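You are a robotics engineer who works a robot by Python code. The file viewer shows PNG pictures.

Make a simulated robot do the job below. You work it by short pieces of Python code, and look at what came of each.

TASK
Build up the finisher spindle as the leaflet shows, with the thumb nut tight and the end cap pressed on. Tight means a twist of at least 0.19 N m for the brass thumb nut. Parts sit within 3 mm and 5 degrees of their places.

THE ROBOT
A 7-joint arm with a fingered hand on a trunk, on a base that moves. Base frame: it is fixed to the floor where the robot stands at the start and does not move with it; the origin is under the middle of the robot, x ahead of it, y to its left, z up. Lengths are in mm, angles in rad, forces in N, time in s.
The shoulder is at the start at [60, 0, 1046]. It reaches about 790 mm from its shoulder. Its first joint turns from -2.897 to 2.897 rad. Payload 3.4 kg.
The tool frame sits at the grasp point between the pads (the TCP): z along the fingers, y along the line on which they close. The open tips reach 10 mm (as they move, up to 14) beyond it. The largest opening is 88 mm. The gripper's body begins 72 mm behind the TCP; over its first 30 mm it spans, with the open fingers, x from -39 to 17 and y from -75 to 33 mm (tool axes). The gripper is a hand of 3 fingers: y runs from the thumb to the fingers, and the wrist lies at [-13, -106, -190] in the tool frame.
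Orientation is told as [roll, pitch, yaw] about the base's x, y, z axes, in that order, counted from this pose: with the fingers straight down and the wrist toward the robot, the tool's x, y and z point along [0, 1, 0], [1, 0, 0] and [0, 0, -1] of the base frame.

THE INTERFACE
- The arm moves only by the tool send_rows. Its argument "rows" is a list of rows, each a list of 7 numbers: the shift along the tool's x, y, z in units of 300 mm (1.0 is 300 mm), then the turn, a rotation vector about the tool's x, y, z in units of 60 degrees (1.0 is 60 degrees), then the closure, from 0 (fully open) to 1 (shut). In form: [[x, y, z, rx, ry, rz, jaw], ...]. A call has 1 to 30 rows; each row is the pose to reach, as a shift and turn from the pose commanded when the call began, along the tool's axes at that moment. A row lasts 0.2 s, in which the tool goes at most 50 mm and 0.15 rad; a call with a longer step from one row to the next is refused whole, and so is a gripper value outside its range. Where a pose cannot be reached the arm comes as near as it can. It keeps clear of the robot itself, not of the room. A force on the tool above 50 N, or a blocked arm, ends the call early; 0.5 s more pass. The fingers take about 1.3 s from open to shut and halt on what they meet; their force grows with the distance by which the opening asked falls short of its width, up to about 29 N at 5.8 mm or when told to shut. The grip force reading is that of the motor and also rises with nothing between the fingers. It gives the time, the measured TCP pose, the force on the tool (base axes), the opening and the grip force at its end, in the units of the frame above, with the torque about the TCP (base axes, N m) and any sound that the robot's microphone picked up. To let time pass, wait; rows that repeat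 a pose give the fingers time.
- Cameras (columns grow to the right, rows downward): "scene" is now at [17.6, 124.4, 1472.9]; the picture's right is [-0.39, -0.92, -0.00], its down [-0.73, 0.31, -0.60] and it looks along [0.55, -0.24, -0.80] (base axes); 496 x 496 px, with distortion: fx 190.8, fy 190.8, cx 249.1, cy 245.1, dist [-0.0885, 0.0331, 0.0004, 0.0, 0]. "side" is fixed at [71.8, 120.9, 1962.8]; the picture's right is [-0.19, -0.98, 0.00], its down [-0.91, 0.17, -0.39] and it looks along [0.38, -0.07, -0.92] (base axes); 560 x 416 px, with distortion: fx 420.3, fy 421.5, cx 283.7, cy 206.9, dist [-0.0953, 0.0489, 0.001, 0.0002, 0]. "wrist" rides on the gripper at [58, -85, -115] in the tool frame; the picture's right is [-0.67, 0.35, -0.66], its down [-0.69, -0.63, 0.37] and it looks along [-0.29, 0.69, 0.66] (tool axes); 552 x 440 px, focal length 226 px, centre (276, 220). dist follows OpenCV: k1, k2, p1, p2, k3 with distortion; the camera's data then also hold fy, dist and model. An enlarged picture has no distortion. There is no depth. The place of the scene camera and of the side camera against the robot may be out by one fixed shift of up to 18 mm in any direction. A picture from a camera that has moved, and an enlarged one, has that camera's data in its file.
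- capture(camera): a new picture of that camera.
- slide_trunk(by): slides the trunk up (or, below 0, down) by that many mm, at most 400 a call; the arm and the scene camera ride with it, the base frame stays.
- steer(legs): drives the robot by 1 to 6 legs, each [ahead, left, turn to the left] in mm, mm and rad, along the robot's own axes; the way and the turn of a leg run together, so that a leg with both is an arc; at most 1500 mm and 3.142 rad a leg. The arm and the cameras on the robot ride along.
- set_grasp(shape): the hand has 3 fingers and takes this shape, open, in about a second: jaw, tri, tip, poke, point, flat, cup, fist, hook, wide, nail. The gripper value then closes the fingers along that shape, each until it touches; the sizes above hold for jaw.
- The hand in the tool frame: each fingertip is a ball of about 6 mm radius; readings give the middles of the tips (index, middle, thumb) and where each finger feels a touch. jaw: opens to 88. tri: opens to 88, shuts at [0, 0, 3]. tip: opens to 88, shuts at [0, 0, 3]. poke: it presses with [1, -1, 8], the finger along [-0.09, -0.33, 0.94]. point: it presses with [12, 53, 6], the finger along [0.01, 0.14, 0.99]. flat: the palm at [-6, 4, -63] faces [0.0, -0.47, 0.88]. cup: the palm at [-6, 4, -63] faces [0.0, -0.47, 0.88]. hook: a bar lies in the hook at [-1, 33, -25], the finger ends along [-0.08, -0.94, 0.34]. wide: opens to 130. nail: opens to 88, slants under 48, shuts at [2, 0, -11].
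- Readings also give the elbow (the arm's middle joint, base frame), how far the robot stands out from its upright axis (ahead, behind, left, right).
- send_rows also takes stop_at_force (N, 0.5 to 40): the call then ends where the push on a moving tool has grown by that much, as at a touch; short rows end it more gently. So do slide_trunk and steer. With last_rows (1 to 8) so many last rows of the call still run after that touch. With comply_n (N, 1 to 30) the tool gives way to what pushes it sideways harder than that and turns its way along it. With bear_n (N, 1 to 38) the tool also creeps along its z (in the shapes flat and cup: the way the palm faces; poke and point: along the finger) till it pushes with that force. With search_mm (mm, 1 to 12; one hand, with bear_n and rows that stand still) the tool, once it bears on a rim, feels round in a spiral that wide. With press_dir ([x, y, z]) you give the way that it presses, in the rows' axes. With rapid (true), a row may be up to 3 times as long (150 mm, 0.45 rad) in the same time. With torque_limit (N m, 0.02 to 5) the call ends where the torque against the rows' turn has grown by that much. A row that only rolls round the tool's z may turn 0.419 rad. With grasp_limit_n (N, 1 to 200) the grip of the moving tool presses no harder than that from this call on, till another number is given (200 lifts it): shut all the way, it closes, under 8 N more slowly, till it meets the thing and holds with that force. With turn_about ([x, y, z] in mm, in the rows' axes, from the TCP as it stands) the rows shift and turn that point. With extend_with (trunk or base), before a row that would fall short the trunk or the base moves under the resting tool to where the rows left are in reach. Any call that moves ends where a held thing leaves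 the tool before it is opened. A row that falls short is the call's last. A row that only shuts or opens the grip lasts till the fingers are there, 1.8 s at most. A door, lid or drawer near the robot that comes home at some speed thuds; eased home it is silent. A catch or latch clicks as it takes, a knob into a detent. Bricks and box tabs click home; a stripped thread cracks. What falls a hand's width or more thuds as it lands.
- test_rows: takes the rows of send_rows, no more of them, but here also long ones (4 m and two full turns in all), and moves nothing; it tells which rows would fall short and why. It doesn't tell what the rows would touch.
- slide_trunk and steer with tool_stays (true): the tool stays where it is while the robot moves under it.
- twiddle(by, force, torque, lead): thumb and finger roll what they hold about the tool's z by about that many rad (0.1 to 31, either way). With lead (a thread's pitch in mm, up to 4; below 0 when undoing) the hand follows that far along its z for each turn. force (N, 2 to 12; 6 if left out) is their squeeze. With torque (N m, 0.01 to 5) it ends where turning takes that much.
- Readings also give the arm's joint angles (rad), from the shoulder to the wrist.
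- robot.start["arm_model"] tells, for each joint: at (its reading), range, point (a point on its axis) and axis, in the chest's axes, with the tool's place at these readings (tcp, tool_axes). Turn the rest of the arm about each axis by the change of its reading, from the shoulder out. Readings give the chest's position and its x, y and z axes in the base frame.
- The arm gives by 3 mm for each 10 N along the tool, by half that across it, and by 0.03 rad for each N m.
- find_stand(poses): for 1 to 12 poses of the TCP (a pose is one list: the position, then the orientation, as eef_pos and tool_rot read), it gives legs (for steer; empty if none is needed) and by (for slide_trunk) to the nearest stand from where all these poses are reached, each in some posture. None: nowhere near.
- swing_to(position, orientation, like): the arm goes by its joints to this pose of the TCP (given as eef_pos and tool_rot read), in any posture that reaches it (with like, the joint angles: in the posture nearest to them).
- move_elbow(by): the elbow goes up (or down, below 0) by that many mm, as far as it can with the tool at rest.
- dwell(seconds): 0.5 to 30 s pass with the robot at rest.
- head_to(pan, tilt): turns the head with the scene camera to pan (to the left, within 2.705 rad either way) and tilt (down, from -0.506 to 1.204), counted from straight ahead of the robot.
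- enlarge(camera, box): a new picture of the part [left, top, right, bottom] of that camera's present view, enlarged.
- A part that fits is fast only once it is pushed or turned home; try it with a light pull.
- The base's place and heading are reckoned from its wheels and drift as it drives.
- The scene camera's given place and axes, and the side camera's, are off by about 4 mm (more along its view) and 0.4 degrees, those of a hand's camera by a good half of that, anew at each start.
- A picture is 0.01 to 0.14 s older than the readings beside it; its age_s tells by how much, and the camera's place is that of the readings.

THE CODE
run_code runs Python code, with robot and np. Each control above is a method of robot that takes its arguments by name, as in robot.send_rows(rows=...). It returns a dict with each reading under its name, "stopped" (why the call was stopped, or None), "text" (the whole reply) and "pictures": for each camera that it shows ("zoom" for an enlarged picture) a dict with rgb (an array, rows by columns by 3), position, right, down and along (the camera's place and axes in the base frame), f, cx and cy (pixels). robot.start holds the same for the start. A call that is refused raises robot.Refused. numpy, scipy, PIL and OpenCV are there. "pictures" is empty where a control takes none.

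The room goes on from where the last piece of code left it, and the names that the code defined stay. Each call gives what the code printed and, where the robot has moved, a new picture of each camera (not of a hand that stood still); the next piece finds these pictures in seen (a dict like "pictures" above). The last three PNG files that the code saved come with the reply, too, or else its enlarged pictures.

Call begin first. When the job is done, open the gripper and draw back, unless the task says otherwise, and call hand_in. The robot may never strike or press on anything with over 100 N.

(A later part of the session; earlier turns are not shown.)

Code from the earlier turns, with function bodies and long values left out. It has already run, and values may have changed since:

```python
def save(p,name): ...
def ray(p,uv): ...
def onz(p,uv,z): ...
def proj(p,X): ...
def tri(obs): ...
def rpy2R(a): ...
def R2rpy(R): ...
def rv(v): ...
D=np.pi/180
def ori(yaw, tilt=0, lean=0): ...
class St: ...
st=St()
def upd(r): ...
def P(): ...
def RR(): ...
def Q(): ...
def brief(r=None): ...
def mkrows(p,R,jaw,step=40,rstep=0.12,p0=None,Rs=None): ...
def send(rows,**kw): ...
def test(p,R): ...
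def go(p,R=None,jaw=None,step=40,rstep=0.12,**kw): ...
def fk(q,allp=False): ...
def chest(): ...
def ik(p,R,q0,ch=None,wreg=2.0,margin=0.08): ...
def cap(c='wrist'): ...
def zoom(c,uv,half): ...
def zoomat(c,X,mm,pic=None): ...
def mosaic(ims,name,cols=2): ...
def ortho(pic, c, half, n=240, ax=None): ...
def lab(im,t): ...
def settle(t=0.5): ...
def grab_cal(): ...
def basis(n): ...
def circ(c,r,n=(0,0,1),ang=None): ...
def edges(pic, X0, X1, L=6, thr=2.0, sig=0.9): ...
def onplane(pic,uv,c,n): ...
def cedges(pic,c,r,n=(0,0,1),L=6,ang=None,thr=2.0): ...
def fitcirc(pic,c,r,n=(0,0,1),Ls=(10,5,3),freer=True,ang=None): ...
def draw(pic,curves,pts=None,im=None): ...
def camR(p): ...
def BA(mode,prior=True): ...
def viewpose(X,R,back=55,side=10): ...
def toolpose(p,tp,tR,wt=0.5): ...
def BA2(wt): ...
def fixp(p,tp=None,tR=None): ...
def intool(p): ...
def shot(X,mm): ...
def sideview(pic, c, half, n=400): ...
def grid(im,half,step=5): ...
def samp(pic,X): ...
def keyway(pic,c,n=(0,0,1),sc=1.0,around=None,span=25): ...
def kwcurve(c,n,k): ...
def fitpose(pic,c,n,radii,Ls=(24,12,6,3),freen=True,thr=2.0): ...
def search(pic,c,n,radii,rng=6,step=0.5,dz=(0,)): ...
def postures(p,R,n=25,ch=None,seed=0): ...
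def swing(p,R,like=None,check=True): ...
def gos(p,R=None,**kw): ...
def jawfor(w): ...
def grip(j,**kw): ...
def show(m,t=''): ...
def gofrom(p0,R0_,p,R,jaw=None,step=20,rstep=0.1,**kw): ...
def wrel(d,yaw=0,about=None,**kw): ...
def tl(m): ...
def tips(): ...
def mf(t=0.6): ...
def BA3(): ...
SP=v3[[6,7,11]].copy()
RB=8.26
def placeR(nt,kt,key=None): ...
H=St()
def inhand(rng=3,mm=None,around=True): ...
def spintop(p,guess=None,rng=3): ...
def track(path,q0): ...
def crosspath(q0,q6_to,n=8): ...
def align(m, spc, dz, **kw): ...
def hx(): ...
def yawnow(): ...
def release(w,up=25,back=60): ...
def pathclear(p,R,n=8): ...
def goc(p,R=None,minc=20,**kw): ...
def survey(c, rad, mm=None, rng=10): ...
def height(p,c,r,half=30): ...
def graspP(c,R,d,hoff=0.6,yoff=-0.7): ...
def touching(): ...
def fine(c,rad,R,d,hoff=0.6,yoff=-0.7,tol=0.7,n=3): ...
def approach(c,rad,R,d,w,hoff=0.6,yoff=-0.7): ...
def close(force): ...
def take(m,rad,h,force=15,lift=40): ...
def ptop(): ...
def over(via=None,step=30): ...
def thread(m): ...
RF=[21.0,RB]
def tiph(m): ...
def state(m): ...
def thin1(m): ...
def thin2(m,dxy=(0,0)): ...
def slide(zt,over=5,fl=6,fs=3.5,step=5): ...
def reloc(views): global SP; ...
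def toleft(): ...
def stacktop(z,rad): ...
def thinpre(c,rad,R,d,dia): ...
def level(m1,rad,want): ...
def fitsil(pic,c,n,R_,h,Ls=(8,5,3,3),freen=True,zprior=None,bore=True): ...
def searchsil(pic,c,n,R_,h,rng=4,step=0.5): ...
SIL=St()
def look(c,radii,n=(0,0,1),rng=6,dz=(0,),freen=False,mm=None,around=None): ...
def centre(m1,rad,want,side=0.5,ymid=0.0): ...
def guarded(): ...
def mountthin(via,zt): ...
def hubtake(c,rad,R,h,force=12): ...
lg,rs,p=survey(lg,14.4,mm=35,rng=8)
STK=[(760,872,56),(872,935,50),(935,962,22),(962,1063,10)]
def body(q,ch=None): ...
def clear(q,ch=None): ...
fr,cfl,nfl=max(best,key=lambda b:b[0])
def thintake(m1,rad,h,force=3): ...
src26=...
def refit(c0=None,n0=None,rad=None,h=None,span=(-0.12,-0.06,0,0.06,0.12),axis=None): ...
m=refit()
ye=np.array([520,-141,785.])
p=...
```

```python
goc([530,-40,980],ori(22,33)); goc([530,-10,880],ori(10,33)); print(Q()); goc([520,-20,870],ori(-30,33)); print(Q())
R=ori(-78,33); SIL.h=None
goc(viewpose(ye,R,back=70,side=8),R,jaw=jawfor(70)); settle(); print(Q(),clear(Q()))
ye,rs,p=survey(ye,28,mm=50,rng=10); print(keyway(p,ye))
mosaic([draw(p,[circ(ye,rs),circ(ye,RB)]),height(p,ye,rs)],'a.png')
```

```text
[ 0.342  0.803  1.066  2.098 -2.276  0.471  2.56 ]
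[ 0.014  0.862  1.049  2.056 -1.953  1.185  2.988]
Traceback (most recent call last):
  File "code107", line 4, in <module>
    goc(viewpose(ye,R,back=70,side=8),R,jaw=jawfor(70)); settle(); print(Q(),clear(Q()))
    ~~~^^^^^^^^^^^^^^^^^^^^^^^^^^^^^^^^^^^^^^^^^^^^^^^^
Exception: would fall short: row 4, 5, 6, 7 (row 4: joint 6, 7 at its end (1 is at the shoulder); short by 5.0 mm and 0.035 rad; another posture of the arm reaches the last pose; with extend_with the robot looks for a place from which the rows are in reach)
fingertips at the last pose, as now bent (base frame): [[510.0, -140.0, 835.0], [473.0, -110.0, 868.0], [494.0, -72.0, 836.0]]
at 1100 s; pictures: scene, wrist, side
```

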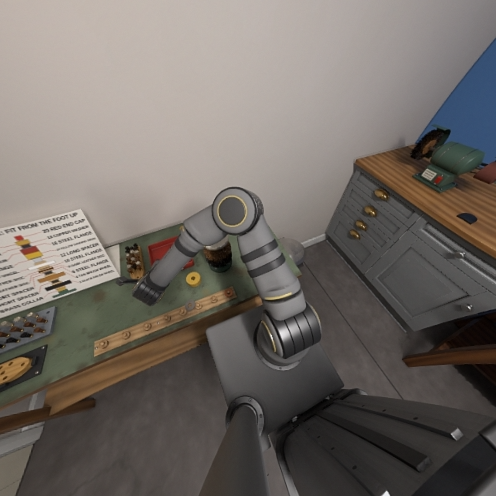

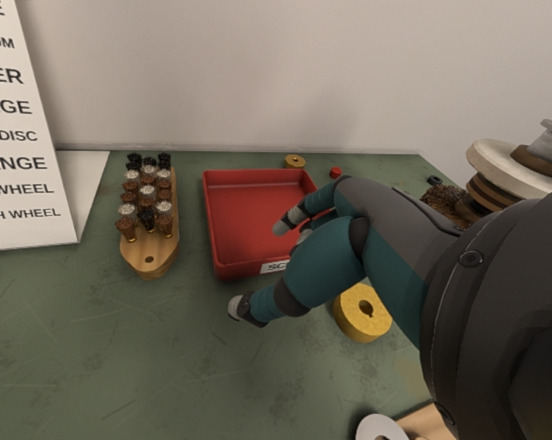

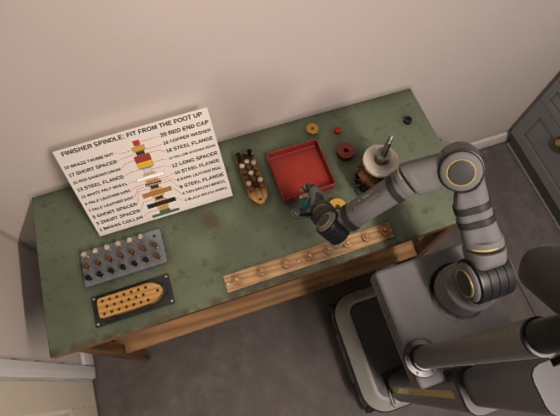

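```python
print(clear(Q()),st.r['elbow'])
swing([480,-20,900],ori(-55,33),like=[-1.0,0.5,-0.05,2.0,1.9,-0.9,0.1]); print(Q())
goc(viewpose(ye,R,back=70,side=8),R,jaw=jawfor(70)); settle(); print(Q(),clear(Q()))
ye,rs,p=survey(ye,28,mm=50,rng=10); print(keyway(p,ye))
mosaic([draw(p,[circ(ye,rs),circ(ye,RB)]),height(p,ye,rs)],'a.png')
```

```text
(126, 248, 117) [388.3, -316.7, 1206.0]
swing [-1.05  0.53  0.05  1.86  2.08 -1.06 -0.07] 0.0 clear [126 184  12]
Traceback (most recent call last):
  File "code108", line 3, in <module>
    swing([480,-20,900],ori(-55,33),like=[-1.0,0.5,-0.05,2.0,1.9,-0.9,0.1]); print(Q())
    ~~~~~^^^^^^^^^^^^^^^^^^^^^^^^^^^^^^^^^^^^^^^^^^^^^^^^^^^^^^^^^^^^^^^^^^
Exception: swing not clear
at 1100 s; pictures: none, as the robot has not moved
```

```python
goc([520,0,1030],ori(-15,33)); print(Q())
swing([500,0,1030],ori(-30,33),like=[-0.9,0.2,-0.05,2.0,2.2,-0.7,-0.7]); print(Q())
goc([490,-30,900],ori(-60,33)); print(Q())
goc(viewpose(ye,R,back=70,side=8),R,jaw=jawfor(70)); settle(); print(Q(),clear(Q()))
ye,rs,p=survey(ye,28,mm=50,rng=10); print(keyway(p,ye))
mosaic([draw(p,[circ(ye,rs),circ(ye,RB)]),height(p,ye,rs)],'a.png')
```

```text
[ 0.414  0.583  1.508  1.963 -1.534  0.974  2.346]
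swing [-0.98  0.15 -0.    1.92  2.13 -0.82 -0.69] 0.0 clear [183 240 187]
[-0.904  0.155  0.075  1.92   2.122 -0.827 -0.693]
[-1.051  0.548  0.014  1.836  2.133 -1.084 -0.061]
[-0.986  0.674 -0.026  1.887  2.211 -1.079  0.168] (67, 274, 85)
bore [ 512.5 -141.6  785. ] 8.17 0.97 outer 27.61 1.0 => centre [ 513.  -142.9  782.9] R 27.92
(np.float64(187.8343723221186), array([-0.99066625, -0.13630991, -0.        ]), np.float32(8.468634))
at 1110 s; pictures: scene, wrist, side, a.png
```

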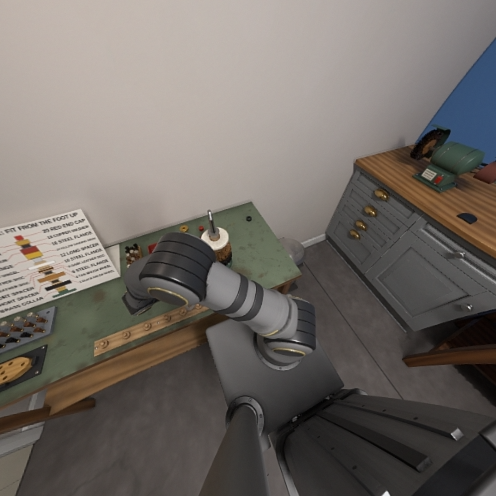

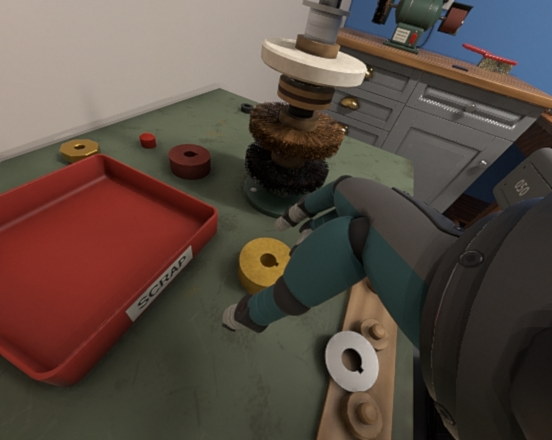

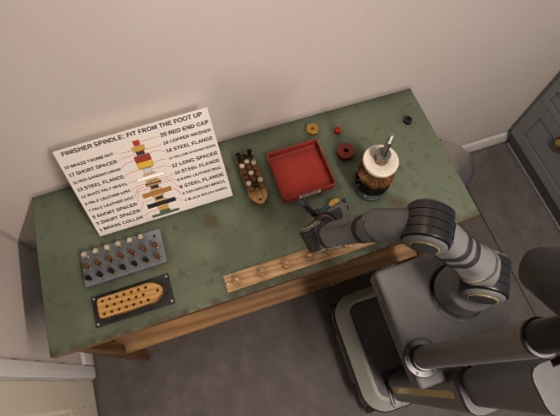

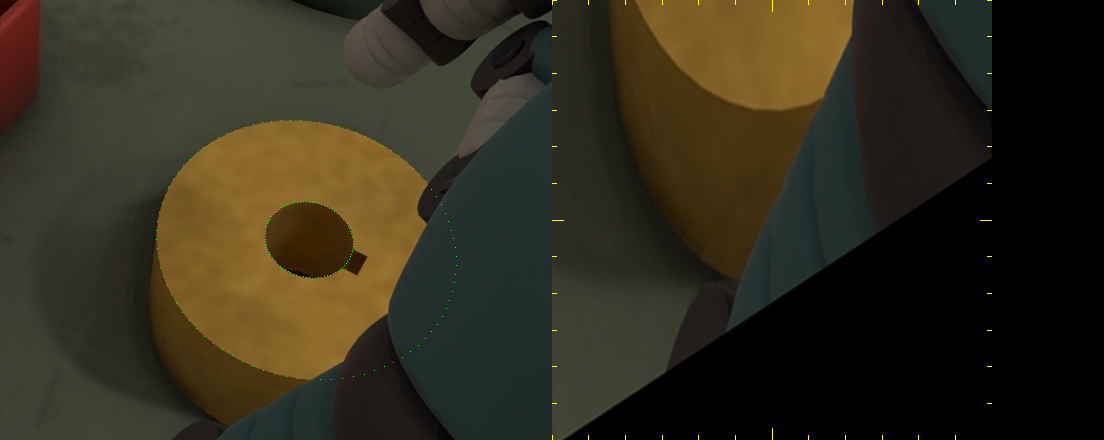

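```python
RD=[27.95,RB]
m=look(ye,RD,rng=3); show(m)
m0=approach(m['c'],RD,R,2.0,68)
m1=take(m0,RD,24,force=12); state(m1); ims=[m1['im']]
m=over([([505,-130,1115],ori(-78,33))],step=25); state(m); ims.append(m['im'])
ok=thread(m)
m=guarded(); show(m); ims.append(m['im'])
if ok:
    ok=slide(988.3); ims.append(zoom('wrist',(255,265),90))
mosaic(ims,'a.png')
```

```text
c [ 513.   -142.9   782.96] n [ 0.001 -0.002  1.   ] key 187.7 fit 0.81 8.4
err [ 0.84  1.15 -2.11] F [ 0.16 -0.38  0.21] None 0.79
err [-0.25  0.04 -0.11] F [ 0.2   0.08 -0.13] None 0.78
grip [-0.3   0.05 -0.27] 49.0 11.9 [[-0.2, 26.7, 3.4], None, [0.5, -29.0, 1.4]]
closed c [ 513.   -142.4   783.31] n [-0.009 -0.004  1.   ] key 188.6 fit 0.78 2.8
[ 1.32 -0.97 -1.91] [ 0.535  0.004 -0.845]
[-0.19 -0.12 -0.28] 49.8 [[-0.1, 25.9, 2.9], None, [-0.4, -29.2, 2.6]]
held c [ 512.67 -141.5   823.1 ] n [-0.01   0.001  1.   ] key 188.8 fit 0.76 2.9
[ 1.26 -1.21 -1.71] [ 0.534 -0.002 -0.845]
49.8 12.0 [[-0.1, 25.9, 2.9], None, [-0.4, -29.2, 2.6]] [[0.0, 28.9, 3.0], [-0.1, -32.7, 2.6]]
    tips above top [-4.7 -4.3]  side [1.5 1.2]  y [ 30.1 -31.5]
place rpy [ 32.3   0.1 -79.7]
[-0.901  0.099  0.024  1.703  2.328 -1.571 -0.436]
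over c [ 571.95 -265.55 1110.05] n [-0.004 -0.006  1.   ] key 187.3 fit 0.73 2.9
[-0.681 -0.098 -0.162  1.941  2.258 -1.265 -0.661] [ 1.38 -1.26 -1.65] [ 0.533  0.002 -0.846]
near c [ 571.38 -261.71 1093.72] n [0.003 0.003 1.   ] key 186.8 fit 0.74 2.9
[-0.37  1.64 31.41]
49.3 12.1 [[0.4, 26.4, 2.9], None, [-0.2, -29.2, 3.0]] [[0.0, 28.9, 3.0], [0.2, -33.2, 2.7]]
    tips above top [-4.6 -4.3]  side [1.3 1.3]  y [ 30.1 -32. ]
thread c [ 573.09 -262.96 1059.15] n [-0.    -0.007  1.   ] key 186.9 fit 0.75 2.7
off [ 1.34  0.38 -3.16]
on key [-0.24 -0.02 -0.76] -47.3
 c [ 571.79 -263.64 1038.8 ] n [0.007 0.004 1.   ] key 187.1 fit 0.61 2.3
[-0.08  0.34 -0.54] 995.2 [[-0.1, 26.6, 2.9], None, [-0.5, -30.0, 2.9]] 49.5 [ 2.15 -1.03 -0.34]
stopped: stopped in row 10: the force on the tool changed by as much as was asked; the commanded pose now lies on the row's line, as far along as the tool got
seat [ 0.16 -0.45  1.86] 987.7 [[0.6, 25.8, 3.2], None, [0.2, -30.6, 3.5]]
at 1141 s; pictures: scene, wrist, side, a.png
```

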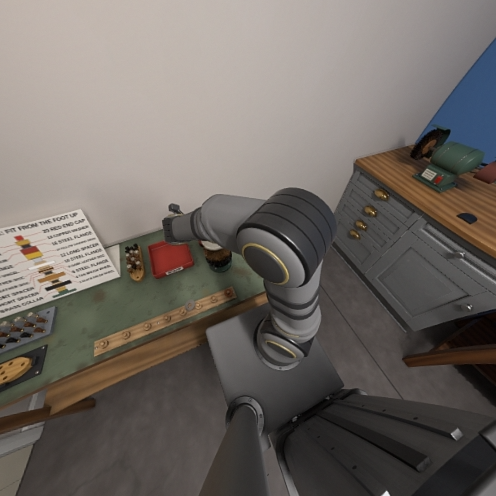

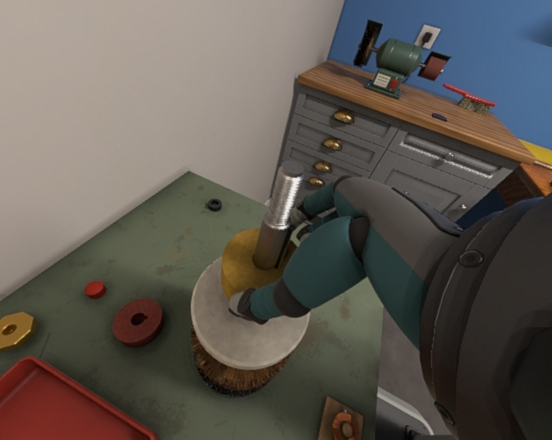

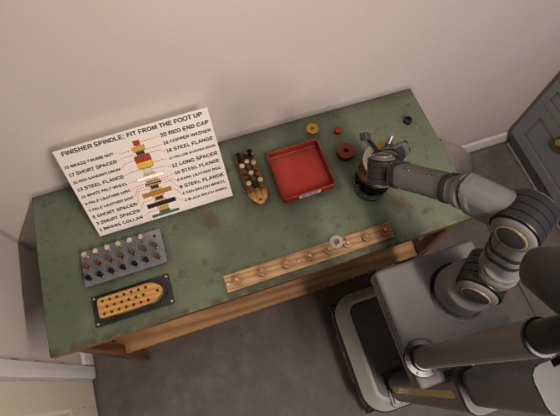

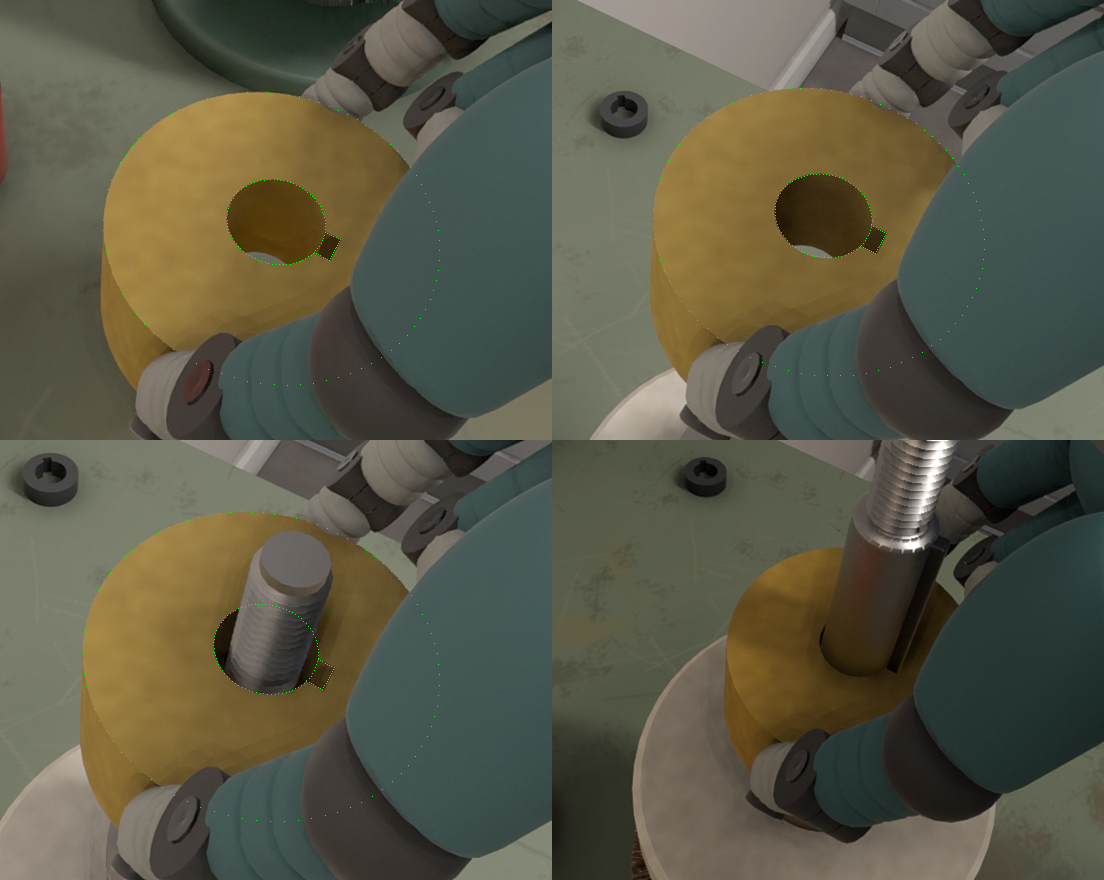

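```python
release(72,up=22,back=75); STK=[(760,872,56),(872,935,50),(935,990,29),(990,1063,10)]
goc(P()+[10,0,125]); print(Q()); settle()
goc([560,-230,1135],ori(-45,33)); settle(); print(Q())
rd,rs,p=survey(np.array([706,-210,783.5]),28,mm=50,rng=12); print(keyway(p,rd)); mosaic([draw(p,[circ(rd,rs),circ(rd,RB)])],'a.png')
c,C=chest()
for dz in [0,-30]:
  ch=(c+[0,0,dz],C)
  for y in [35,45,55,65]:
    ps=postures([707,-211,782],ori(y,33),10,ch)
    for sg in (1,-1):
        for m_,q,el in [o for o in ps if o[1][5]*sg>0][:1]: print(dz,y,round(m_,2),q.round(2),el.round(),clear(q,ch))
```

```text
t 1142.6 p [571.2, -266.3, 985.2] rot [0.558, -0.005, -1.391] F [0.6, 0.2, 0.2] T [0.0, 0.02, 0.0] w 71.6 g 0.0 
[-0.703 -0.326 -0.072  2.079  2.278 -1.424 -0.658]
[-0.775 -0.356 -0.281  2.086  2.295 -0.895 -1.189]
bore [ 698.7 -216.6  783.5] 8.18 1.0 outer 27.97 1.0 => centre [ 700.8 -217.   778.6] R 28.25
(np.float64(226.54378457887762), array([-0.68780005, -0.72590019, -0.        ]), np.float32(5.612249))
0 35 0.89 [ 0.26  1.17  0.25  1.18  0.89  0.77 -1.14] [ 437. -397. 1121.] (2, 379, 29)
0 35 0.8 [-0.24  1.26 -0.59  1.18 -1.46 -1.16  1.87] [ 432. -297. 1104.] (-5, 379, 29)
0 45 0.77 [ 0.25  1.29  0.27  0.95  0.72  0.96 -1.09] [ 444. -394. 1091.] (14, 371, 29)
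0 45 0.69 [-0.19  1.37 -0.63  0.94 -1.53 -1.3   1.89] [ 440. -310. 1076.] (-6, 371, 29)
0 55 0.56 [ 0.21  1.47  0.32  0.59  0.56  1.2  -1.05] [ 448. -382. 1044.] (26, 363, 29)
0 55 0.53 [-0.1   1.53 -0.69  0.59 -1.55 -1.44  1.97] [ 445. -334. 1034.] (2, 364, 29)
-30 35 0.97 [ 0.25  1.09  0.22  1.22  0.9   0.8  -1.11] [ 430. -394. 1112.] (2, 379, 29)
-30 35 0.82 [-0.27  1.18 -0.62  1.22 -1.49 -1.18  1.9 ] [ 426. -294. 1093.] (-9, 379, 29)
-30 45 0.86 [ 0.24  1.2   0.25  1.    0.74  0.98 -1.07] [ 439. -393. 1083.] (14, 371, 29)
-30 45 0.68 [-0.21  1.29 -0.65  1.   -1.55 -1.32  1.91] [ 436. -306. 1066.] (-9, 371, 29)
-30 55 0.65 [ 0.22  1.37  0.32  0.69  0.56  1.2  -1.03] [ 447. -386. 1040.] (27, 364, 29)
-30 55 0.54 [-0.13  1.44 -0.69  0.69 -1.57 -1.47  1.96] [ 444. -326. 1029.] (-3, 364, 29)
at 1153 s; pictures: scene, wrist, side, a.png
```

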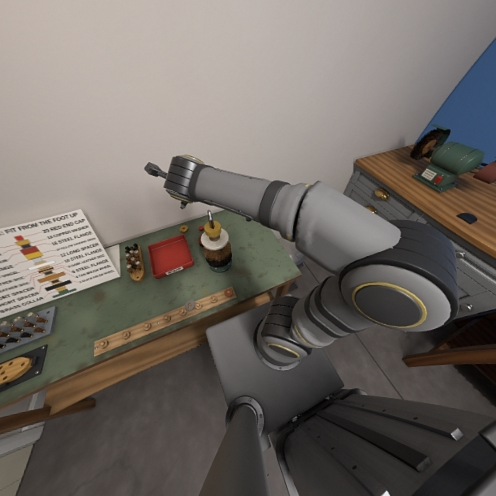

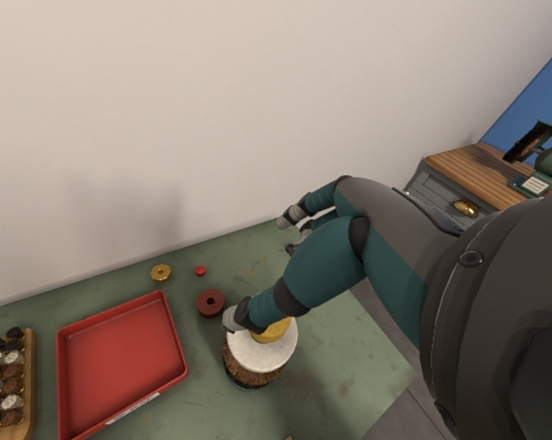

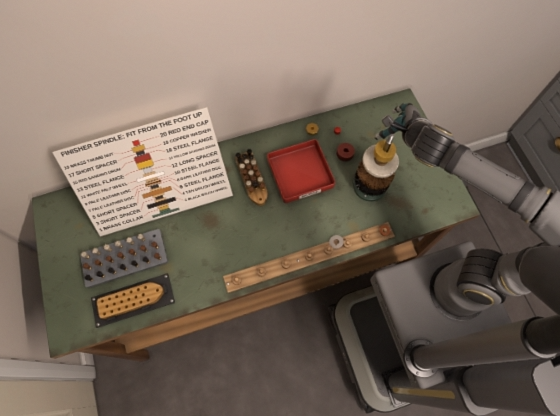

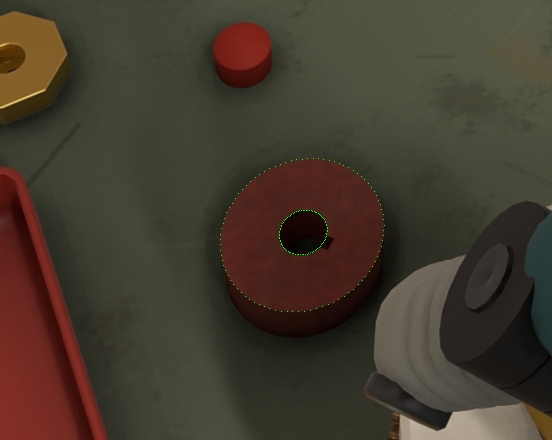

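```python
goc([560,-230,1150],ori(-30,33))
r=upd(robot.steer(legs=[[-3,-125,0]],stop_at_force=15)); brief(); print(r['robot x, y, heading'],r['chest position'],r['stands out'],Q())
swing([600,-400,1150],ori(30,33),like=[0.4,0.1,0.1,1.8,0.8,1.1,-0.7]); print(Q())
pc=reloc([(viewpose(SP,ori(y,33),back=b,side=s),ori(y,33)) for y,b,s in [(30,55,15),(45,60,20),(38,55,12),(20,65,22)]]); print(Q())
for y in [45,55,62]:
    ps=postures([699,-218,782],ori(y,33),14)
    for m_,q,el in [o for o in ps if o[1][5]>0][:2]: print(y,round(m_,2),q.round(2),el.round(),clear(q))
```

```text
t 1156.6 p [571.0, -357.1, 1150.5] rot [0.575, 0.0, -0.527] F [0.2, 0.0, -0.2] T [0.03, 0.01, 0.02] w 71.6 g 0.1 
[137.3, -504.6, 0.115] [136.6, -502.4, 1049.9] [493.0, 279.0, 280.0, 271.0] [-0.867 -0.447 -0.44   2.079  2.421 -0.775 -1.567]
swing [ 0.38  0.1   0.13  1.59  0.83  1.28 -0.65] 0.0 clear [121 571 225]
[ 0.33   0.103  0.065  1.593  0.84   1.283 -0.66 ]
[ 1.03 -2.64  0.  ] 0.99
[-0.58 -1.93  0.  ] 1.0
[ 0.73 -2.84  0.  ] 1.0
[-0.64 -1.8   0.  ] 1.0
SP [ 571.88 -265.65 1062.31] [0.75 0.45 0.  ]
[ 0.168 -0.185  0.213  2.044  0.874  0.831 -0.438]
45 0.79 [ 0.04  1.27  0.31  0.99  0.76  0.77 -0.99] [ 454. -466. 1096.] (8, 376, 29)
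45 0.78 [ 0.06  1.28  0.35  0.99  0.7   0.76 -0.96] [ 455. -470. 1095.] (8, 376, 29)
55 0.63 [ 0.01  1.43  0.34  0.68  0.59  1.01 -0.94] [ 456. -456. 1055.] (22, 368, 29)
55 0.63 [ 0.01  1.43  0.36  0.68  0.57  1.01 -0.93] [ 457. -457. 1054.] (22, 368, 29)
at 1166 s; pictures: scene, wrist, side, 1886_zoom.png, 1891_zoom.png, 1896_zoom.png
```

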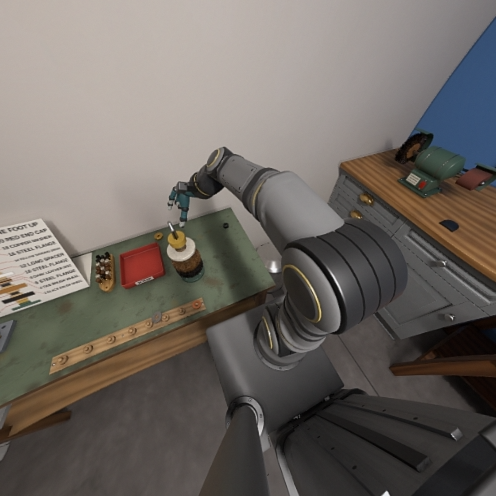

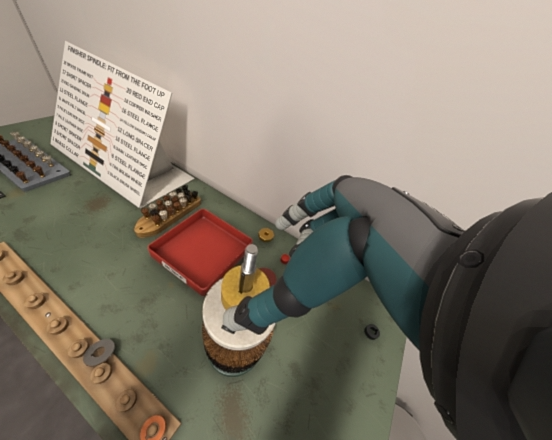

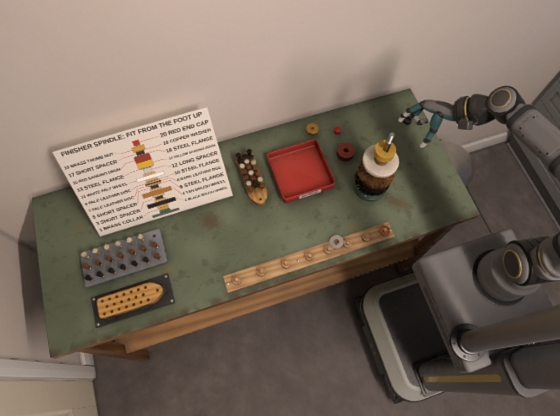

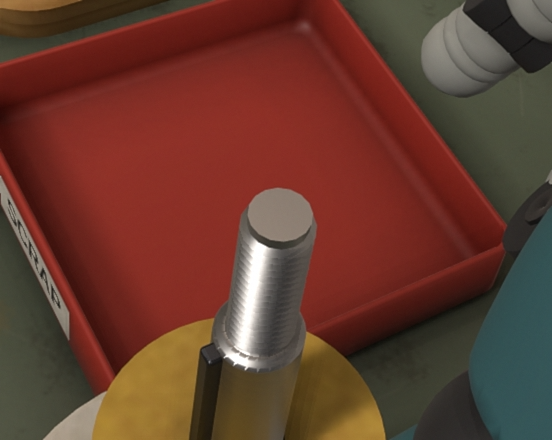

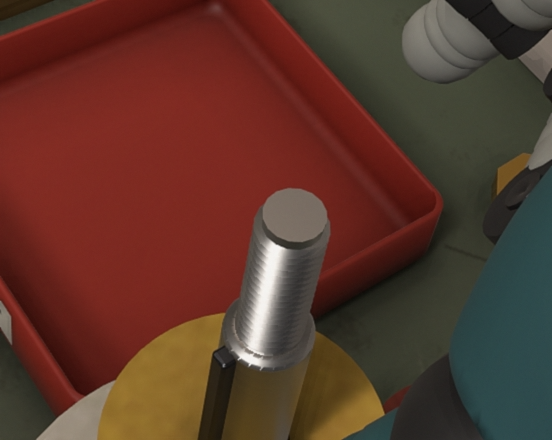

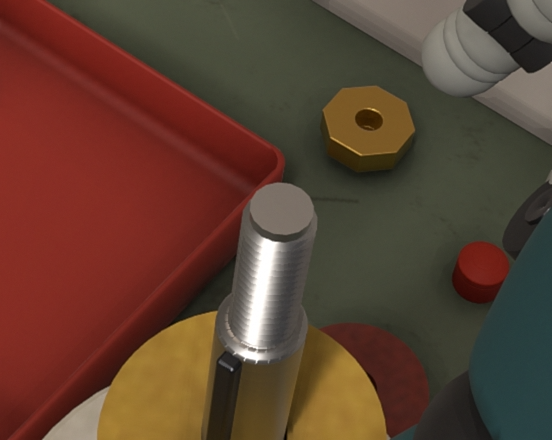

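```python
for y,t in [(52,33),(58,33),(48,38),(53,38),(46,42),(50,42)]:
    q,e=ik([699,-218,782],ori(y,t),np.array([0.05,1.3,0.35,0.9,0.65,0.9,-0.95])); print(y,t,q.round(2),round(e,1),clear(q))
```

```text
52 33 [ 0.02  1.38  0.34  0.79  0.63  0.93 -0.95] 0.0 (18, 371, 29)
58 33 [-0.03  1.51  0.31  0.52  0.59  1.11 -0.93] 0.1 (27, 366, 29)
48 38 [ 0.05  1.39  0.36  0.8   0.68  0.92 -0.92] 0.0 (22, 375, 28)
53 38 [ 0.01  1.5   0.34  0.59  0.64  1.07 -0.89] 0.1 (30, 371, 28)
46 42 [ 0.07  1.42  0.38  0.78  0.7   0.95 -0.89] 0.0 (27, 378, 26)
50 42 [ 0.03  1.51  0.36  0.6   0.67  1.07 -0.86] 0.1 (33, 375, 26)
at 1166 s; pictures: none, as the robot has not moved
```

```python
R=ori(47,41); rd=np.array([699,-218.5,783.5])
goc([620,-380,1080],ori(35,38)); goc([690,-370,900],ori(42,41)); print(Q())
goc([715,-270,840],R,jaw=jawfor(68),step=20); print(Q(),clear(Q())); settle()
m=look(rd,RD,rng=5); show(m); mosaic([m['im']],'a.png')
```

```text
[ 0.305  0.934  0.169  1.236  0.897  1.14  -1.037]
[ 0.091  1.276  0.185  0.806  0.841  1.124 -0.906] (64, 431, 84)
 c [ 701.14 -217.82  782.93] n [-0.002  0.002  1.   ] key 226.8 fit 0.96 7.7
at 1171 s; pictures: scene, wrist, side, a.png
```

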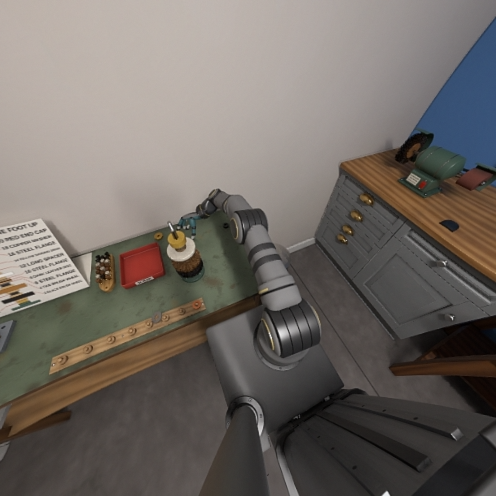

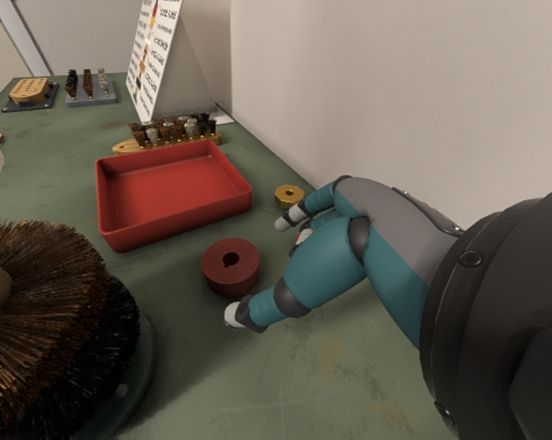

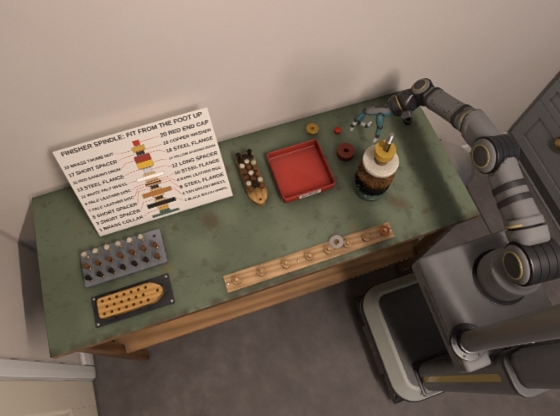

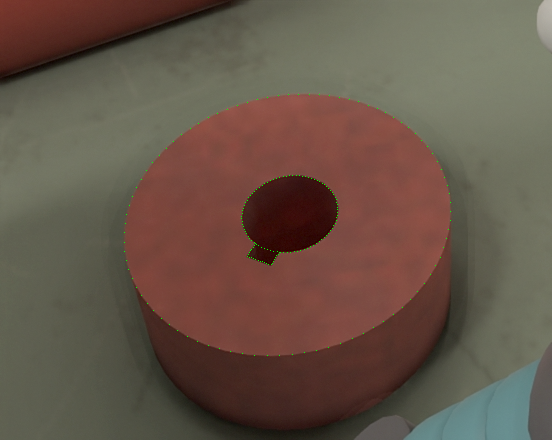

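```python
KEY=187.2
m0=approach(m['c'],RD,R,1.5,68,hoff=1.0); print(Q(),clear(Q()))
m1=take(m0,RD,24,force=12,lift=30); state(m1); ims=[m1['im']]
m=over([([715,-275,850],R),([690,-330,1000],ori(35,41)),([650,-310,1115],ori(20,41))],step=25); state(m); ims.append(m['im'])
r=align(m,SP,-2,stop_at_force=4,step=4); f=mf(); assert not r['stopped']
m=guarded(); show(m); c2,fr=spintop(m['p']); print(c2-SP,fr,m['c']-c2); ims.append(m['im'])
c=(SP+2*c2)/3 if fr>0.8 and np.linalg.norm(c2-SP)<1.8 else SP
r=align(m,c,-4.5,stop_at_force=4,step=3); mf()
r=wrel([0,0,-20],stop_at_force=5,step=1.5); print(mf(),ptop())
if not r['stopped']:
    ok=slide(1011.9); ims.append(zoom('wrist',(255,255),90))
mosaic(ims,'a.png')
```

```text
err [-2.4  -0.51 -3.32] F [ 0.21 -0.07  0.  ] None 0.77
err [-0.95  0.19 -0.06] F [-0.42  0.14 -0.01] None 0.78
err [ 0.19  0.31 -0.44] F [-0.17  0.21  0.05] None 0.77
[ 0.01   1.405  0.229  0.768  0.86   0.99  -0.949] (29, 379, 27)
grip [ 0.08  0.13 -0.16] 50.0 12.6 [[-1.9, 25.8, 3.2], None, [0.2, -29.0, 3.1]]
closed c [ 699.27 -219.26  783.2 ] n [-0.003  0.004  1.   ] key 225.7 fit 0.74 2.6
[ 1.04 -0.8  -0.69] [ 0.657  0.007 -0.754]
[ 0.45  0.27 -0.51] 50.0 [[-1.1, 25.5, 3.1], None, [-0.6, -28.7, 2.3]]
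held c [ 699.8  -217.22  813.08] n [ 0.    -0.008  1.   ] key 225.5 fit 0.71 2.4
[ 0.9  -0.65 -0.47] [ 0.649  0.001 -0.761]
50.0 12.4 [[-1.1, 25.5, 3.1], None, [-0.6, -28.7, 2.3]] [[0.4, 28.6, 3.0], [0.6, -32.9, 2.6]]
    tips above top [-2.9 -2.6]  side [1.9 1.8]  y [ 29.2 -32.3]
place rpy [40.4 -0.   8.6]
[ 0.122  1.241  0.211  0.843  0.822  1.133 -0.916]
[ 0.239  0.661  0.171  1.349  0.922  1.08  -0.803]
[ 0.194  0.227  0.155  1.609  0.927  0.949 -0.461]
over c [ 572.15 -266.71 1110.77] n [ 0.011 -0.004  1.   ] key 187.2 fit 0.72 2.4
[ 0.101 -0.145  0.237  2.033  0.929  0.639 -0.243] [ 0.88 -0.68 -0.9 ] [ 0.642  0.01  -0.767]
near c [ 571.17 -265.81 1093.13] n [ 0.002 -0.003  1.   ] key 187.1 fit 0.73 2.4
[-0.72 -0.16 30.82]
50.1 12.3 [[-1.9, 26.3, 3.4], None, [-0.2, -29.1, 3.2]] [[0.4, 28.6, 3.0], [0.6, -32.9, 2.6]]
    tips above top [-3.  -3.1]  side [2.1 2. ]  y [ 29.2 -32.3]
 c [ 572.82 -265.28 1059.71] n [-0.012 -0.002  1.   ] key 188.0 fit 0.7 2.4
[0.4008869 0.2280493 0.       ] 1.0 [ 0.54151786  0.14410115 -2.59639351]
[-0.37 -0.11 -0.49] 1035.7874275060378
[-0.82 -1.04 -0.3 ] 1020.4 [[-0.5, 25.7, 3.7], None, [-0.3, -28.3, 3.3]] 50.0 [ 1.32  0.45 -0.71]
stopped: stopped in row 12: the force on the tool changed by as much as was asked; the commanded pose now lies on the row's line, as far along as the tool got
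seat [-0.7  -0.69  1.44] 1011.4 [[-0.8, 25.9, 2.5], None, [0.3, -28.5, 2.8]]
at 1203 s; pictures: scene, wrist, side, a.png
```

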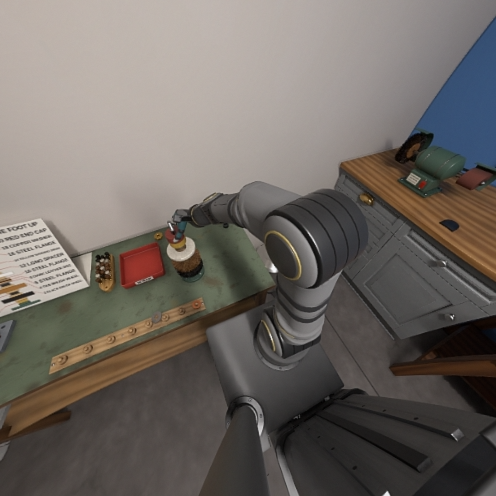

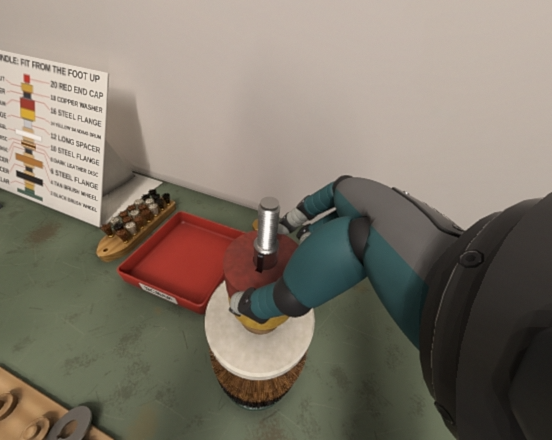

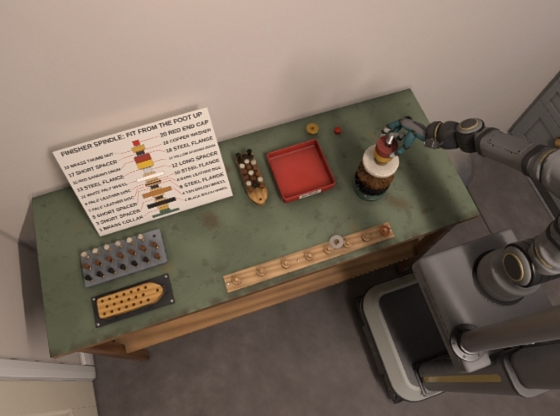

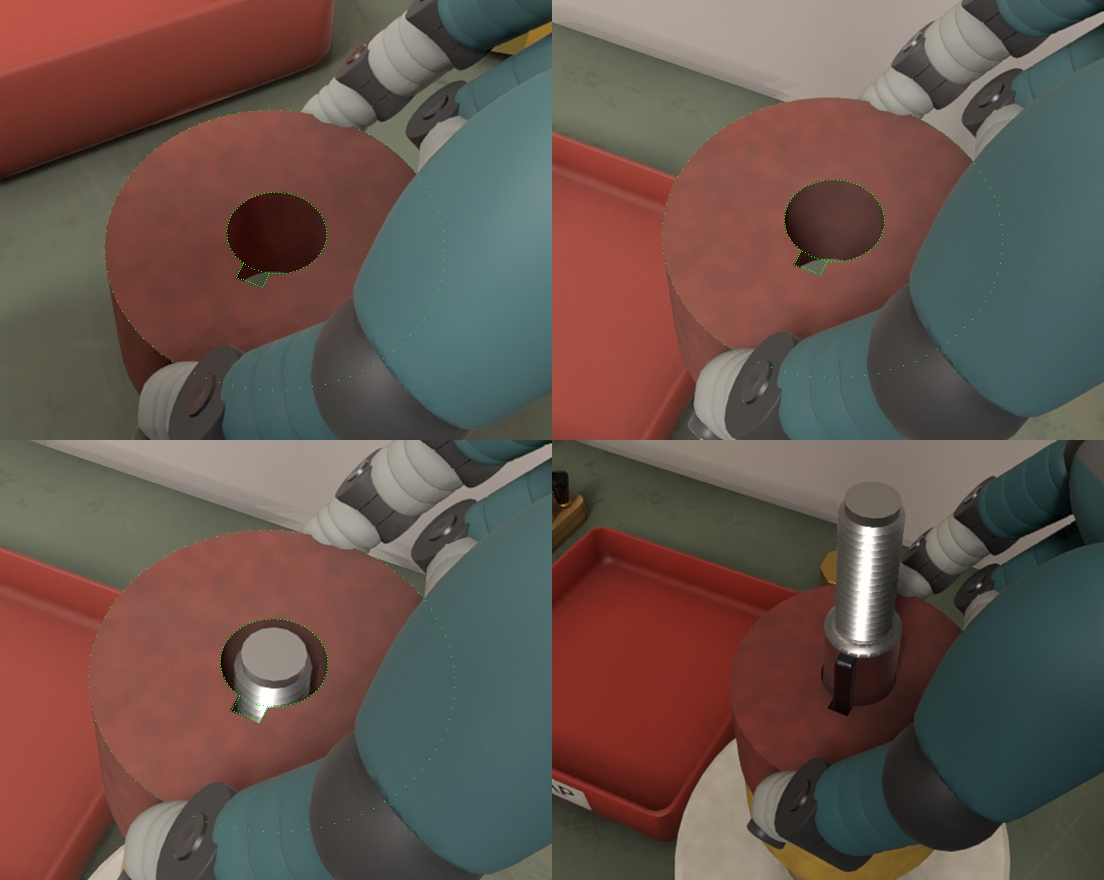

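```python
release(72,up=22,back=75); STK=[(760,872,56),(872,935,50),(935,1013,29),(1013,1063,10)]
goc(P()+[0,0,90]); goc([530,-180,1125],ori(5,33)); goc([490,-70,1050],ori(-10,33)); print(Q())
R=ori(-83,16); ps=[o for o in postures([420,-115,775],R,20) if o[1][5]<0]
for m_,q,el in ps[:3]: print(round(m_,2),q.round(2),el.round(),clear(q))
swing([440,-70,1020],ori(-55,25),like=[-1.0,0.3,0.0,1.7,2.3,-1.3,-0.5]); print(Q())
cfl=np.array([413,-117.5,769.])
goc(cfl+[0,20,150],R); goc(viewpose(cfl,R,back=60,side=8),R,jaw=jawfor(56)); settle(); print(Q(),clear(Q()))
SIL.h=3; m=refit(cfl,nfl,RF,3,span=(-0.06,0,0.06)); show(m)
mosaic([m['im'],grid(ortho(shot(cfl,55),[410,-117,765.7],50,440),50,10)],'a.png')
```

```text
t 1204.8 p [573.3, -264.9, 1009.8] rot [0.689, -0.002, 0.14] F [-0.4, -0.1, -0.1] T [-0.01, 0.01, 0.03] w 73.1 g 0.0 
[ 1.075 -0.414  1.857  1.848 -0.126  0.447  1.539]
0.37 [-0.73  1.25  0.72  1.23  2.06 -1.64  0.15] [ 350. -289. 1110.] (119, 280, 24)
0.29 [-1.09  1.1   0.11  1.23  2.58 -1.41 -0.06] [ 282. -262. 1139.] (119, 280, 24)
0.33 [-0.69  1.28  0.79  1.23  2.   -1.67  0.17] [ 357. -292. 1103.] (119, 280, 24)
swing [-1.16  0.55  0.09  1.35  2.36 -1.5  -0.51] 0.0 clear [134 348 226]
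[-1.108  0.552  0.164  1.353  2.321 -1.515 -0.49 ]
[-1.087  1.101  0.194  1.065  2.539 -1.58  -0.084] (145, 285, 66)
[np.float64(0.83), np.float64(0.83), np.float64(0.56), np.float64(0.55), np.float64(0.55), np.float64(0.55)]
 c [ 410.06 -116.56  772.54] n [0.083 0.235 0.968] key 160.9 fit 0.83 10.0
at 1222 s; pictures: scene, wrist, side, a.png
```

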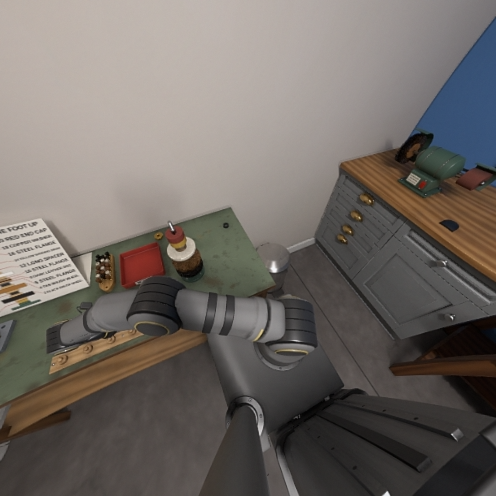

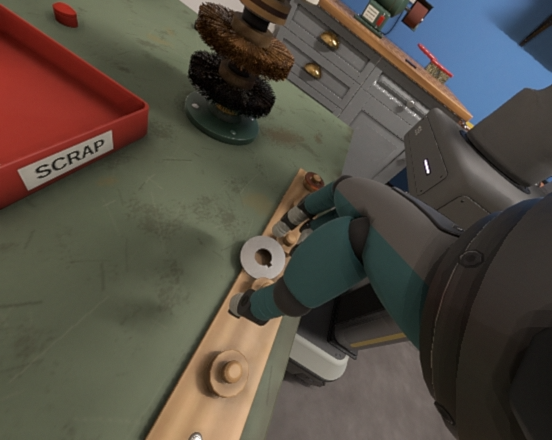

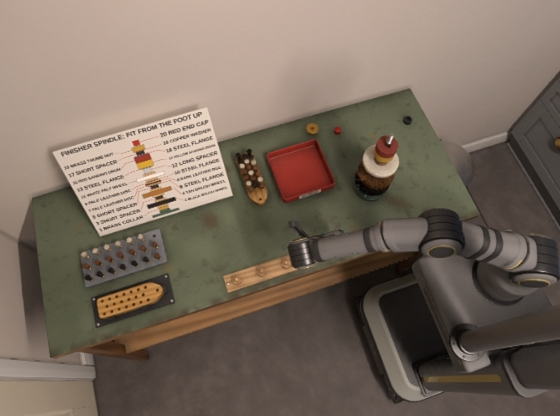

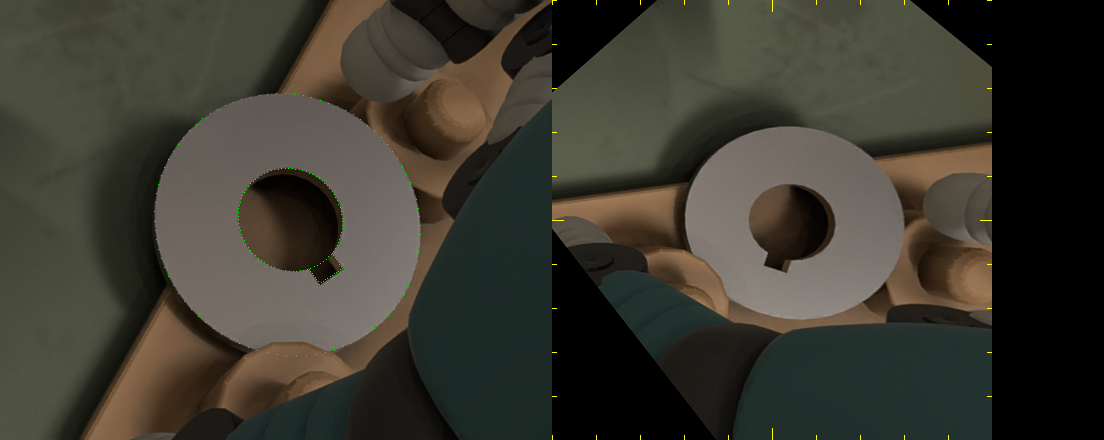

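```python
cfl,nfl=m['c'],m['n']
def oriN(yaw,tilt,n):
    y=np.array([np.cos(yaw*D),np.sin(yaw*D),0]); y[2]=-(y@n)/n[2]; y/=np.linalg.norm(y); h=np.cross(n,y); t=tilt*D
    return np.array([h*np.cos(t)+n*np.sin(t),y,h*np.sin(t)-n*np.cos(t)]).T
R=oriN(4,33,nfl); print(np.degrees(R2rpy(R)))
goc(cfl+[0,10,70],ori(-40,18)); print(Q()); goc(cfl+[0,0,45],R,jaw=jawfor(52)); print(Q(),clear(Q())); settle()
goc(cfl+nfl*15,R,step=10); settle()
m=refit(cfl,nfl,RF,3,span=(-0.03,0.03)); show(m); state(m); mosaic([m['im'],zoom('wrist',(255,265),80)],'a.png')
```

```text
[19.78417528  5.85791198  4.        ]
[-1.08   0.66   0.195  1.794  2.157 -1.07  -0.312]
[-0.944  0.483  0.098  2.192  1.356 -0.384 -0.257] (99, 333, 68)
[np.float64(0.59), np.float64(0.59), np.float64(0.59), np.float64(0.59), np.float64(0.58), np.float64(0.58)]
 c [ 410.47 -115.9   772.77] n [0.077 0.227 0.971] key 160.9 fit 0.59 7.8
53.7 0.0 None [[0.4, 31.6, 4.0], [0.4, -31.9, 3.3]]
    tips above top [11.2 12.5]  side [2.2 1.8]  y [ 29.9 -33.6]
at 1228 s; pictures: scene, wrist, side, a.png
```

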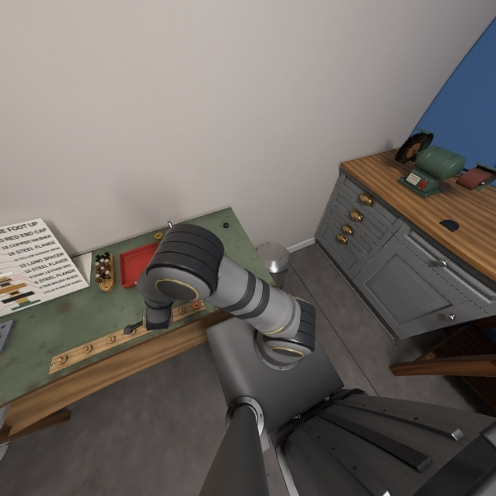

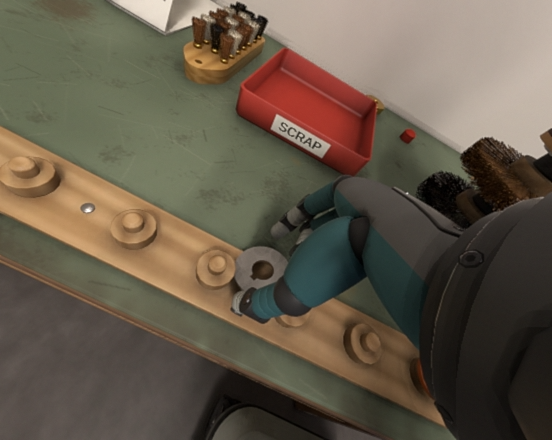

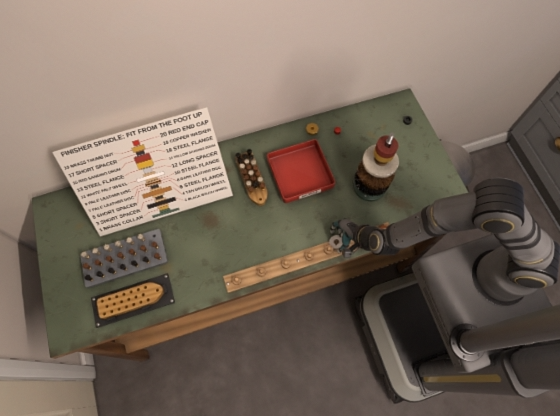

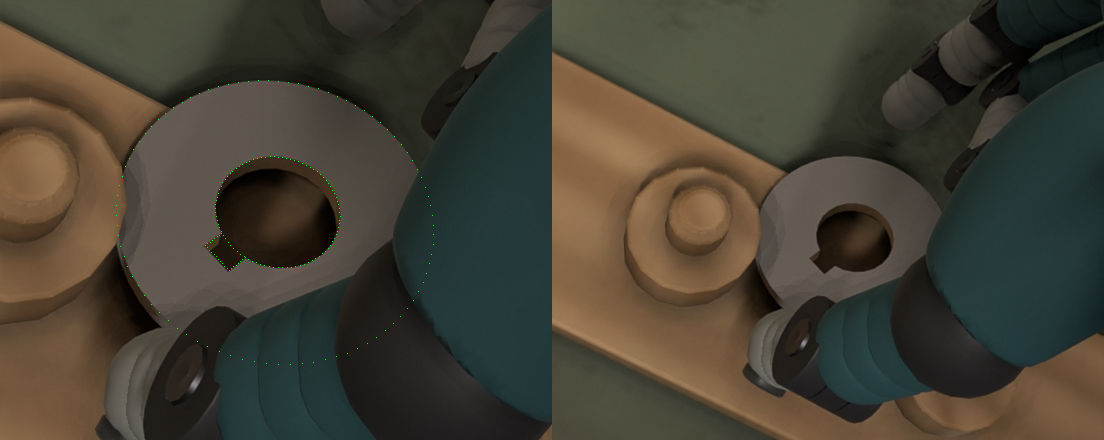

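```python
nfl=(nfl+m['n'])/np.linalg.norm(nfl+m['n']); cfl=(cfl+m['c'])/2
grip(jawfor(48),grasp_limit_n=3); settle()
def lookn(): return look(cfl,RF,n=nfl,rng=1.5,around=161)
def centreN(want,side=0.5,ymid=0.0,big=False):
    for i in range(4):
        m1=lookn(); state(m1)
        ct,nt,kt=tl(m1); t=tips()[[0,2]]-ct; h=np.cross(nt,[0,1,0]); h/=np.linalg.norm(h)
        e=np.array([side-(t@h).mean(),ymid-t[:,1].mean(),want-(t@nt).mean()])
        assert m1['fr']>0.45 and (big or np.abs(e).max()<5),e
        if (abs(e[2])<0.45 and abs(e[0])<0.9 and abs(e[1])<1.0) or i==3 or touching(): break
        wrel(RR()@(e[0]*h+e[1]*np.array([0,1,0])+e[2]*nt),step=2); print(mf())
    return m1
m1=centreN(2.0,big=True); m1=centreN(-0.9); show(m1)
mosaic([m1['im'],zoom('wrist',(255,265),80)],'a.png')
```

```text
48.6 0.2 None [[-0.2, 30.3, 3.3], [0.3, -30.7, 3.0]]
    tips above top [11.4 12.4]  side [1.3 1.5]  y [ 28.7 -32.3]
[-0.07 -0.4   0.23]
48.6 0.0 None [[-0.2, 30.3, 3.3], [0.3, -30.7, 3.0]]
    tips above top [1.5 2.5]  side [0.4 0.6]  y [ 31.5 -29.5]
[ 0.01 -0.14 -0.39]
48.6 0.1 None [[-0.2, 30.3, 3.3], [0.3, -30.7, 3.0]]
    tips above top [1.9 2.9]  side [0.3 0.5]  y [ 30.6 -30.4]
48.6 0.1 None [[-0.2, 30.3, 3.3], [0.3, -30.7, 3.0]]
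    tips above top [1.9 2.9]  side [0.3 0.5]  y [ 30.6 -30.4]
[0.4  0.04 0.1 ]
48.6 0.1 None [[-0.2, 30.3, 3.3], [0.3, -30.7, 3.0]]
    tips above top [-1.5 -0.5]  side [0.6 0.9]  y [ 30.4 -30.6]
 c [ 409.33 -116.4   772.34] n [0.08  0.231 0.97 ] key 161.0 fit 0.61 3.0
at 1234 s; pictures: scene, wrist, side, a.png
```

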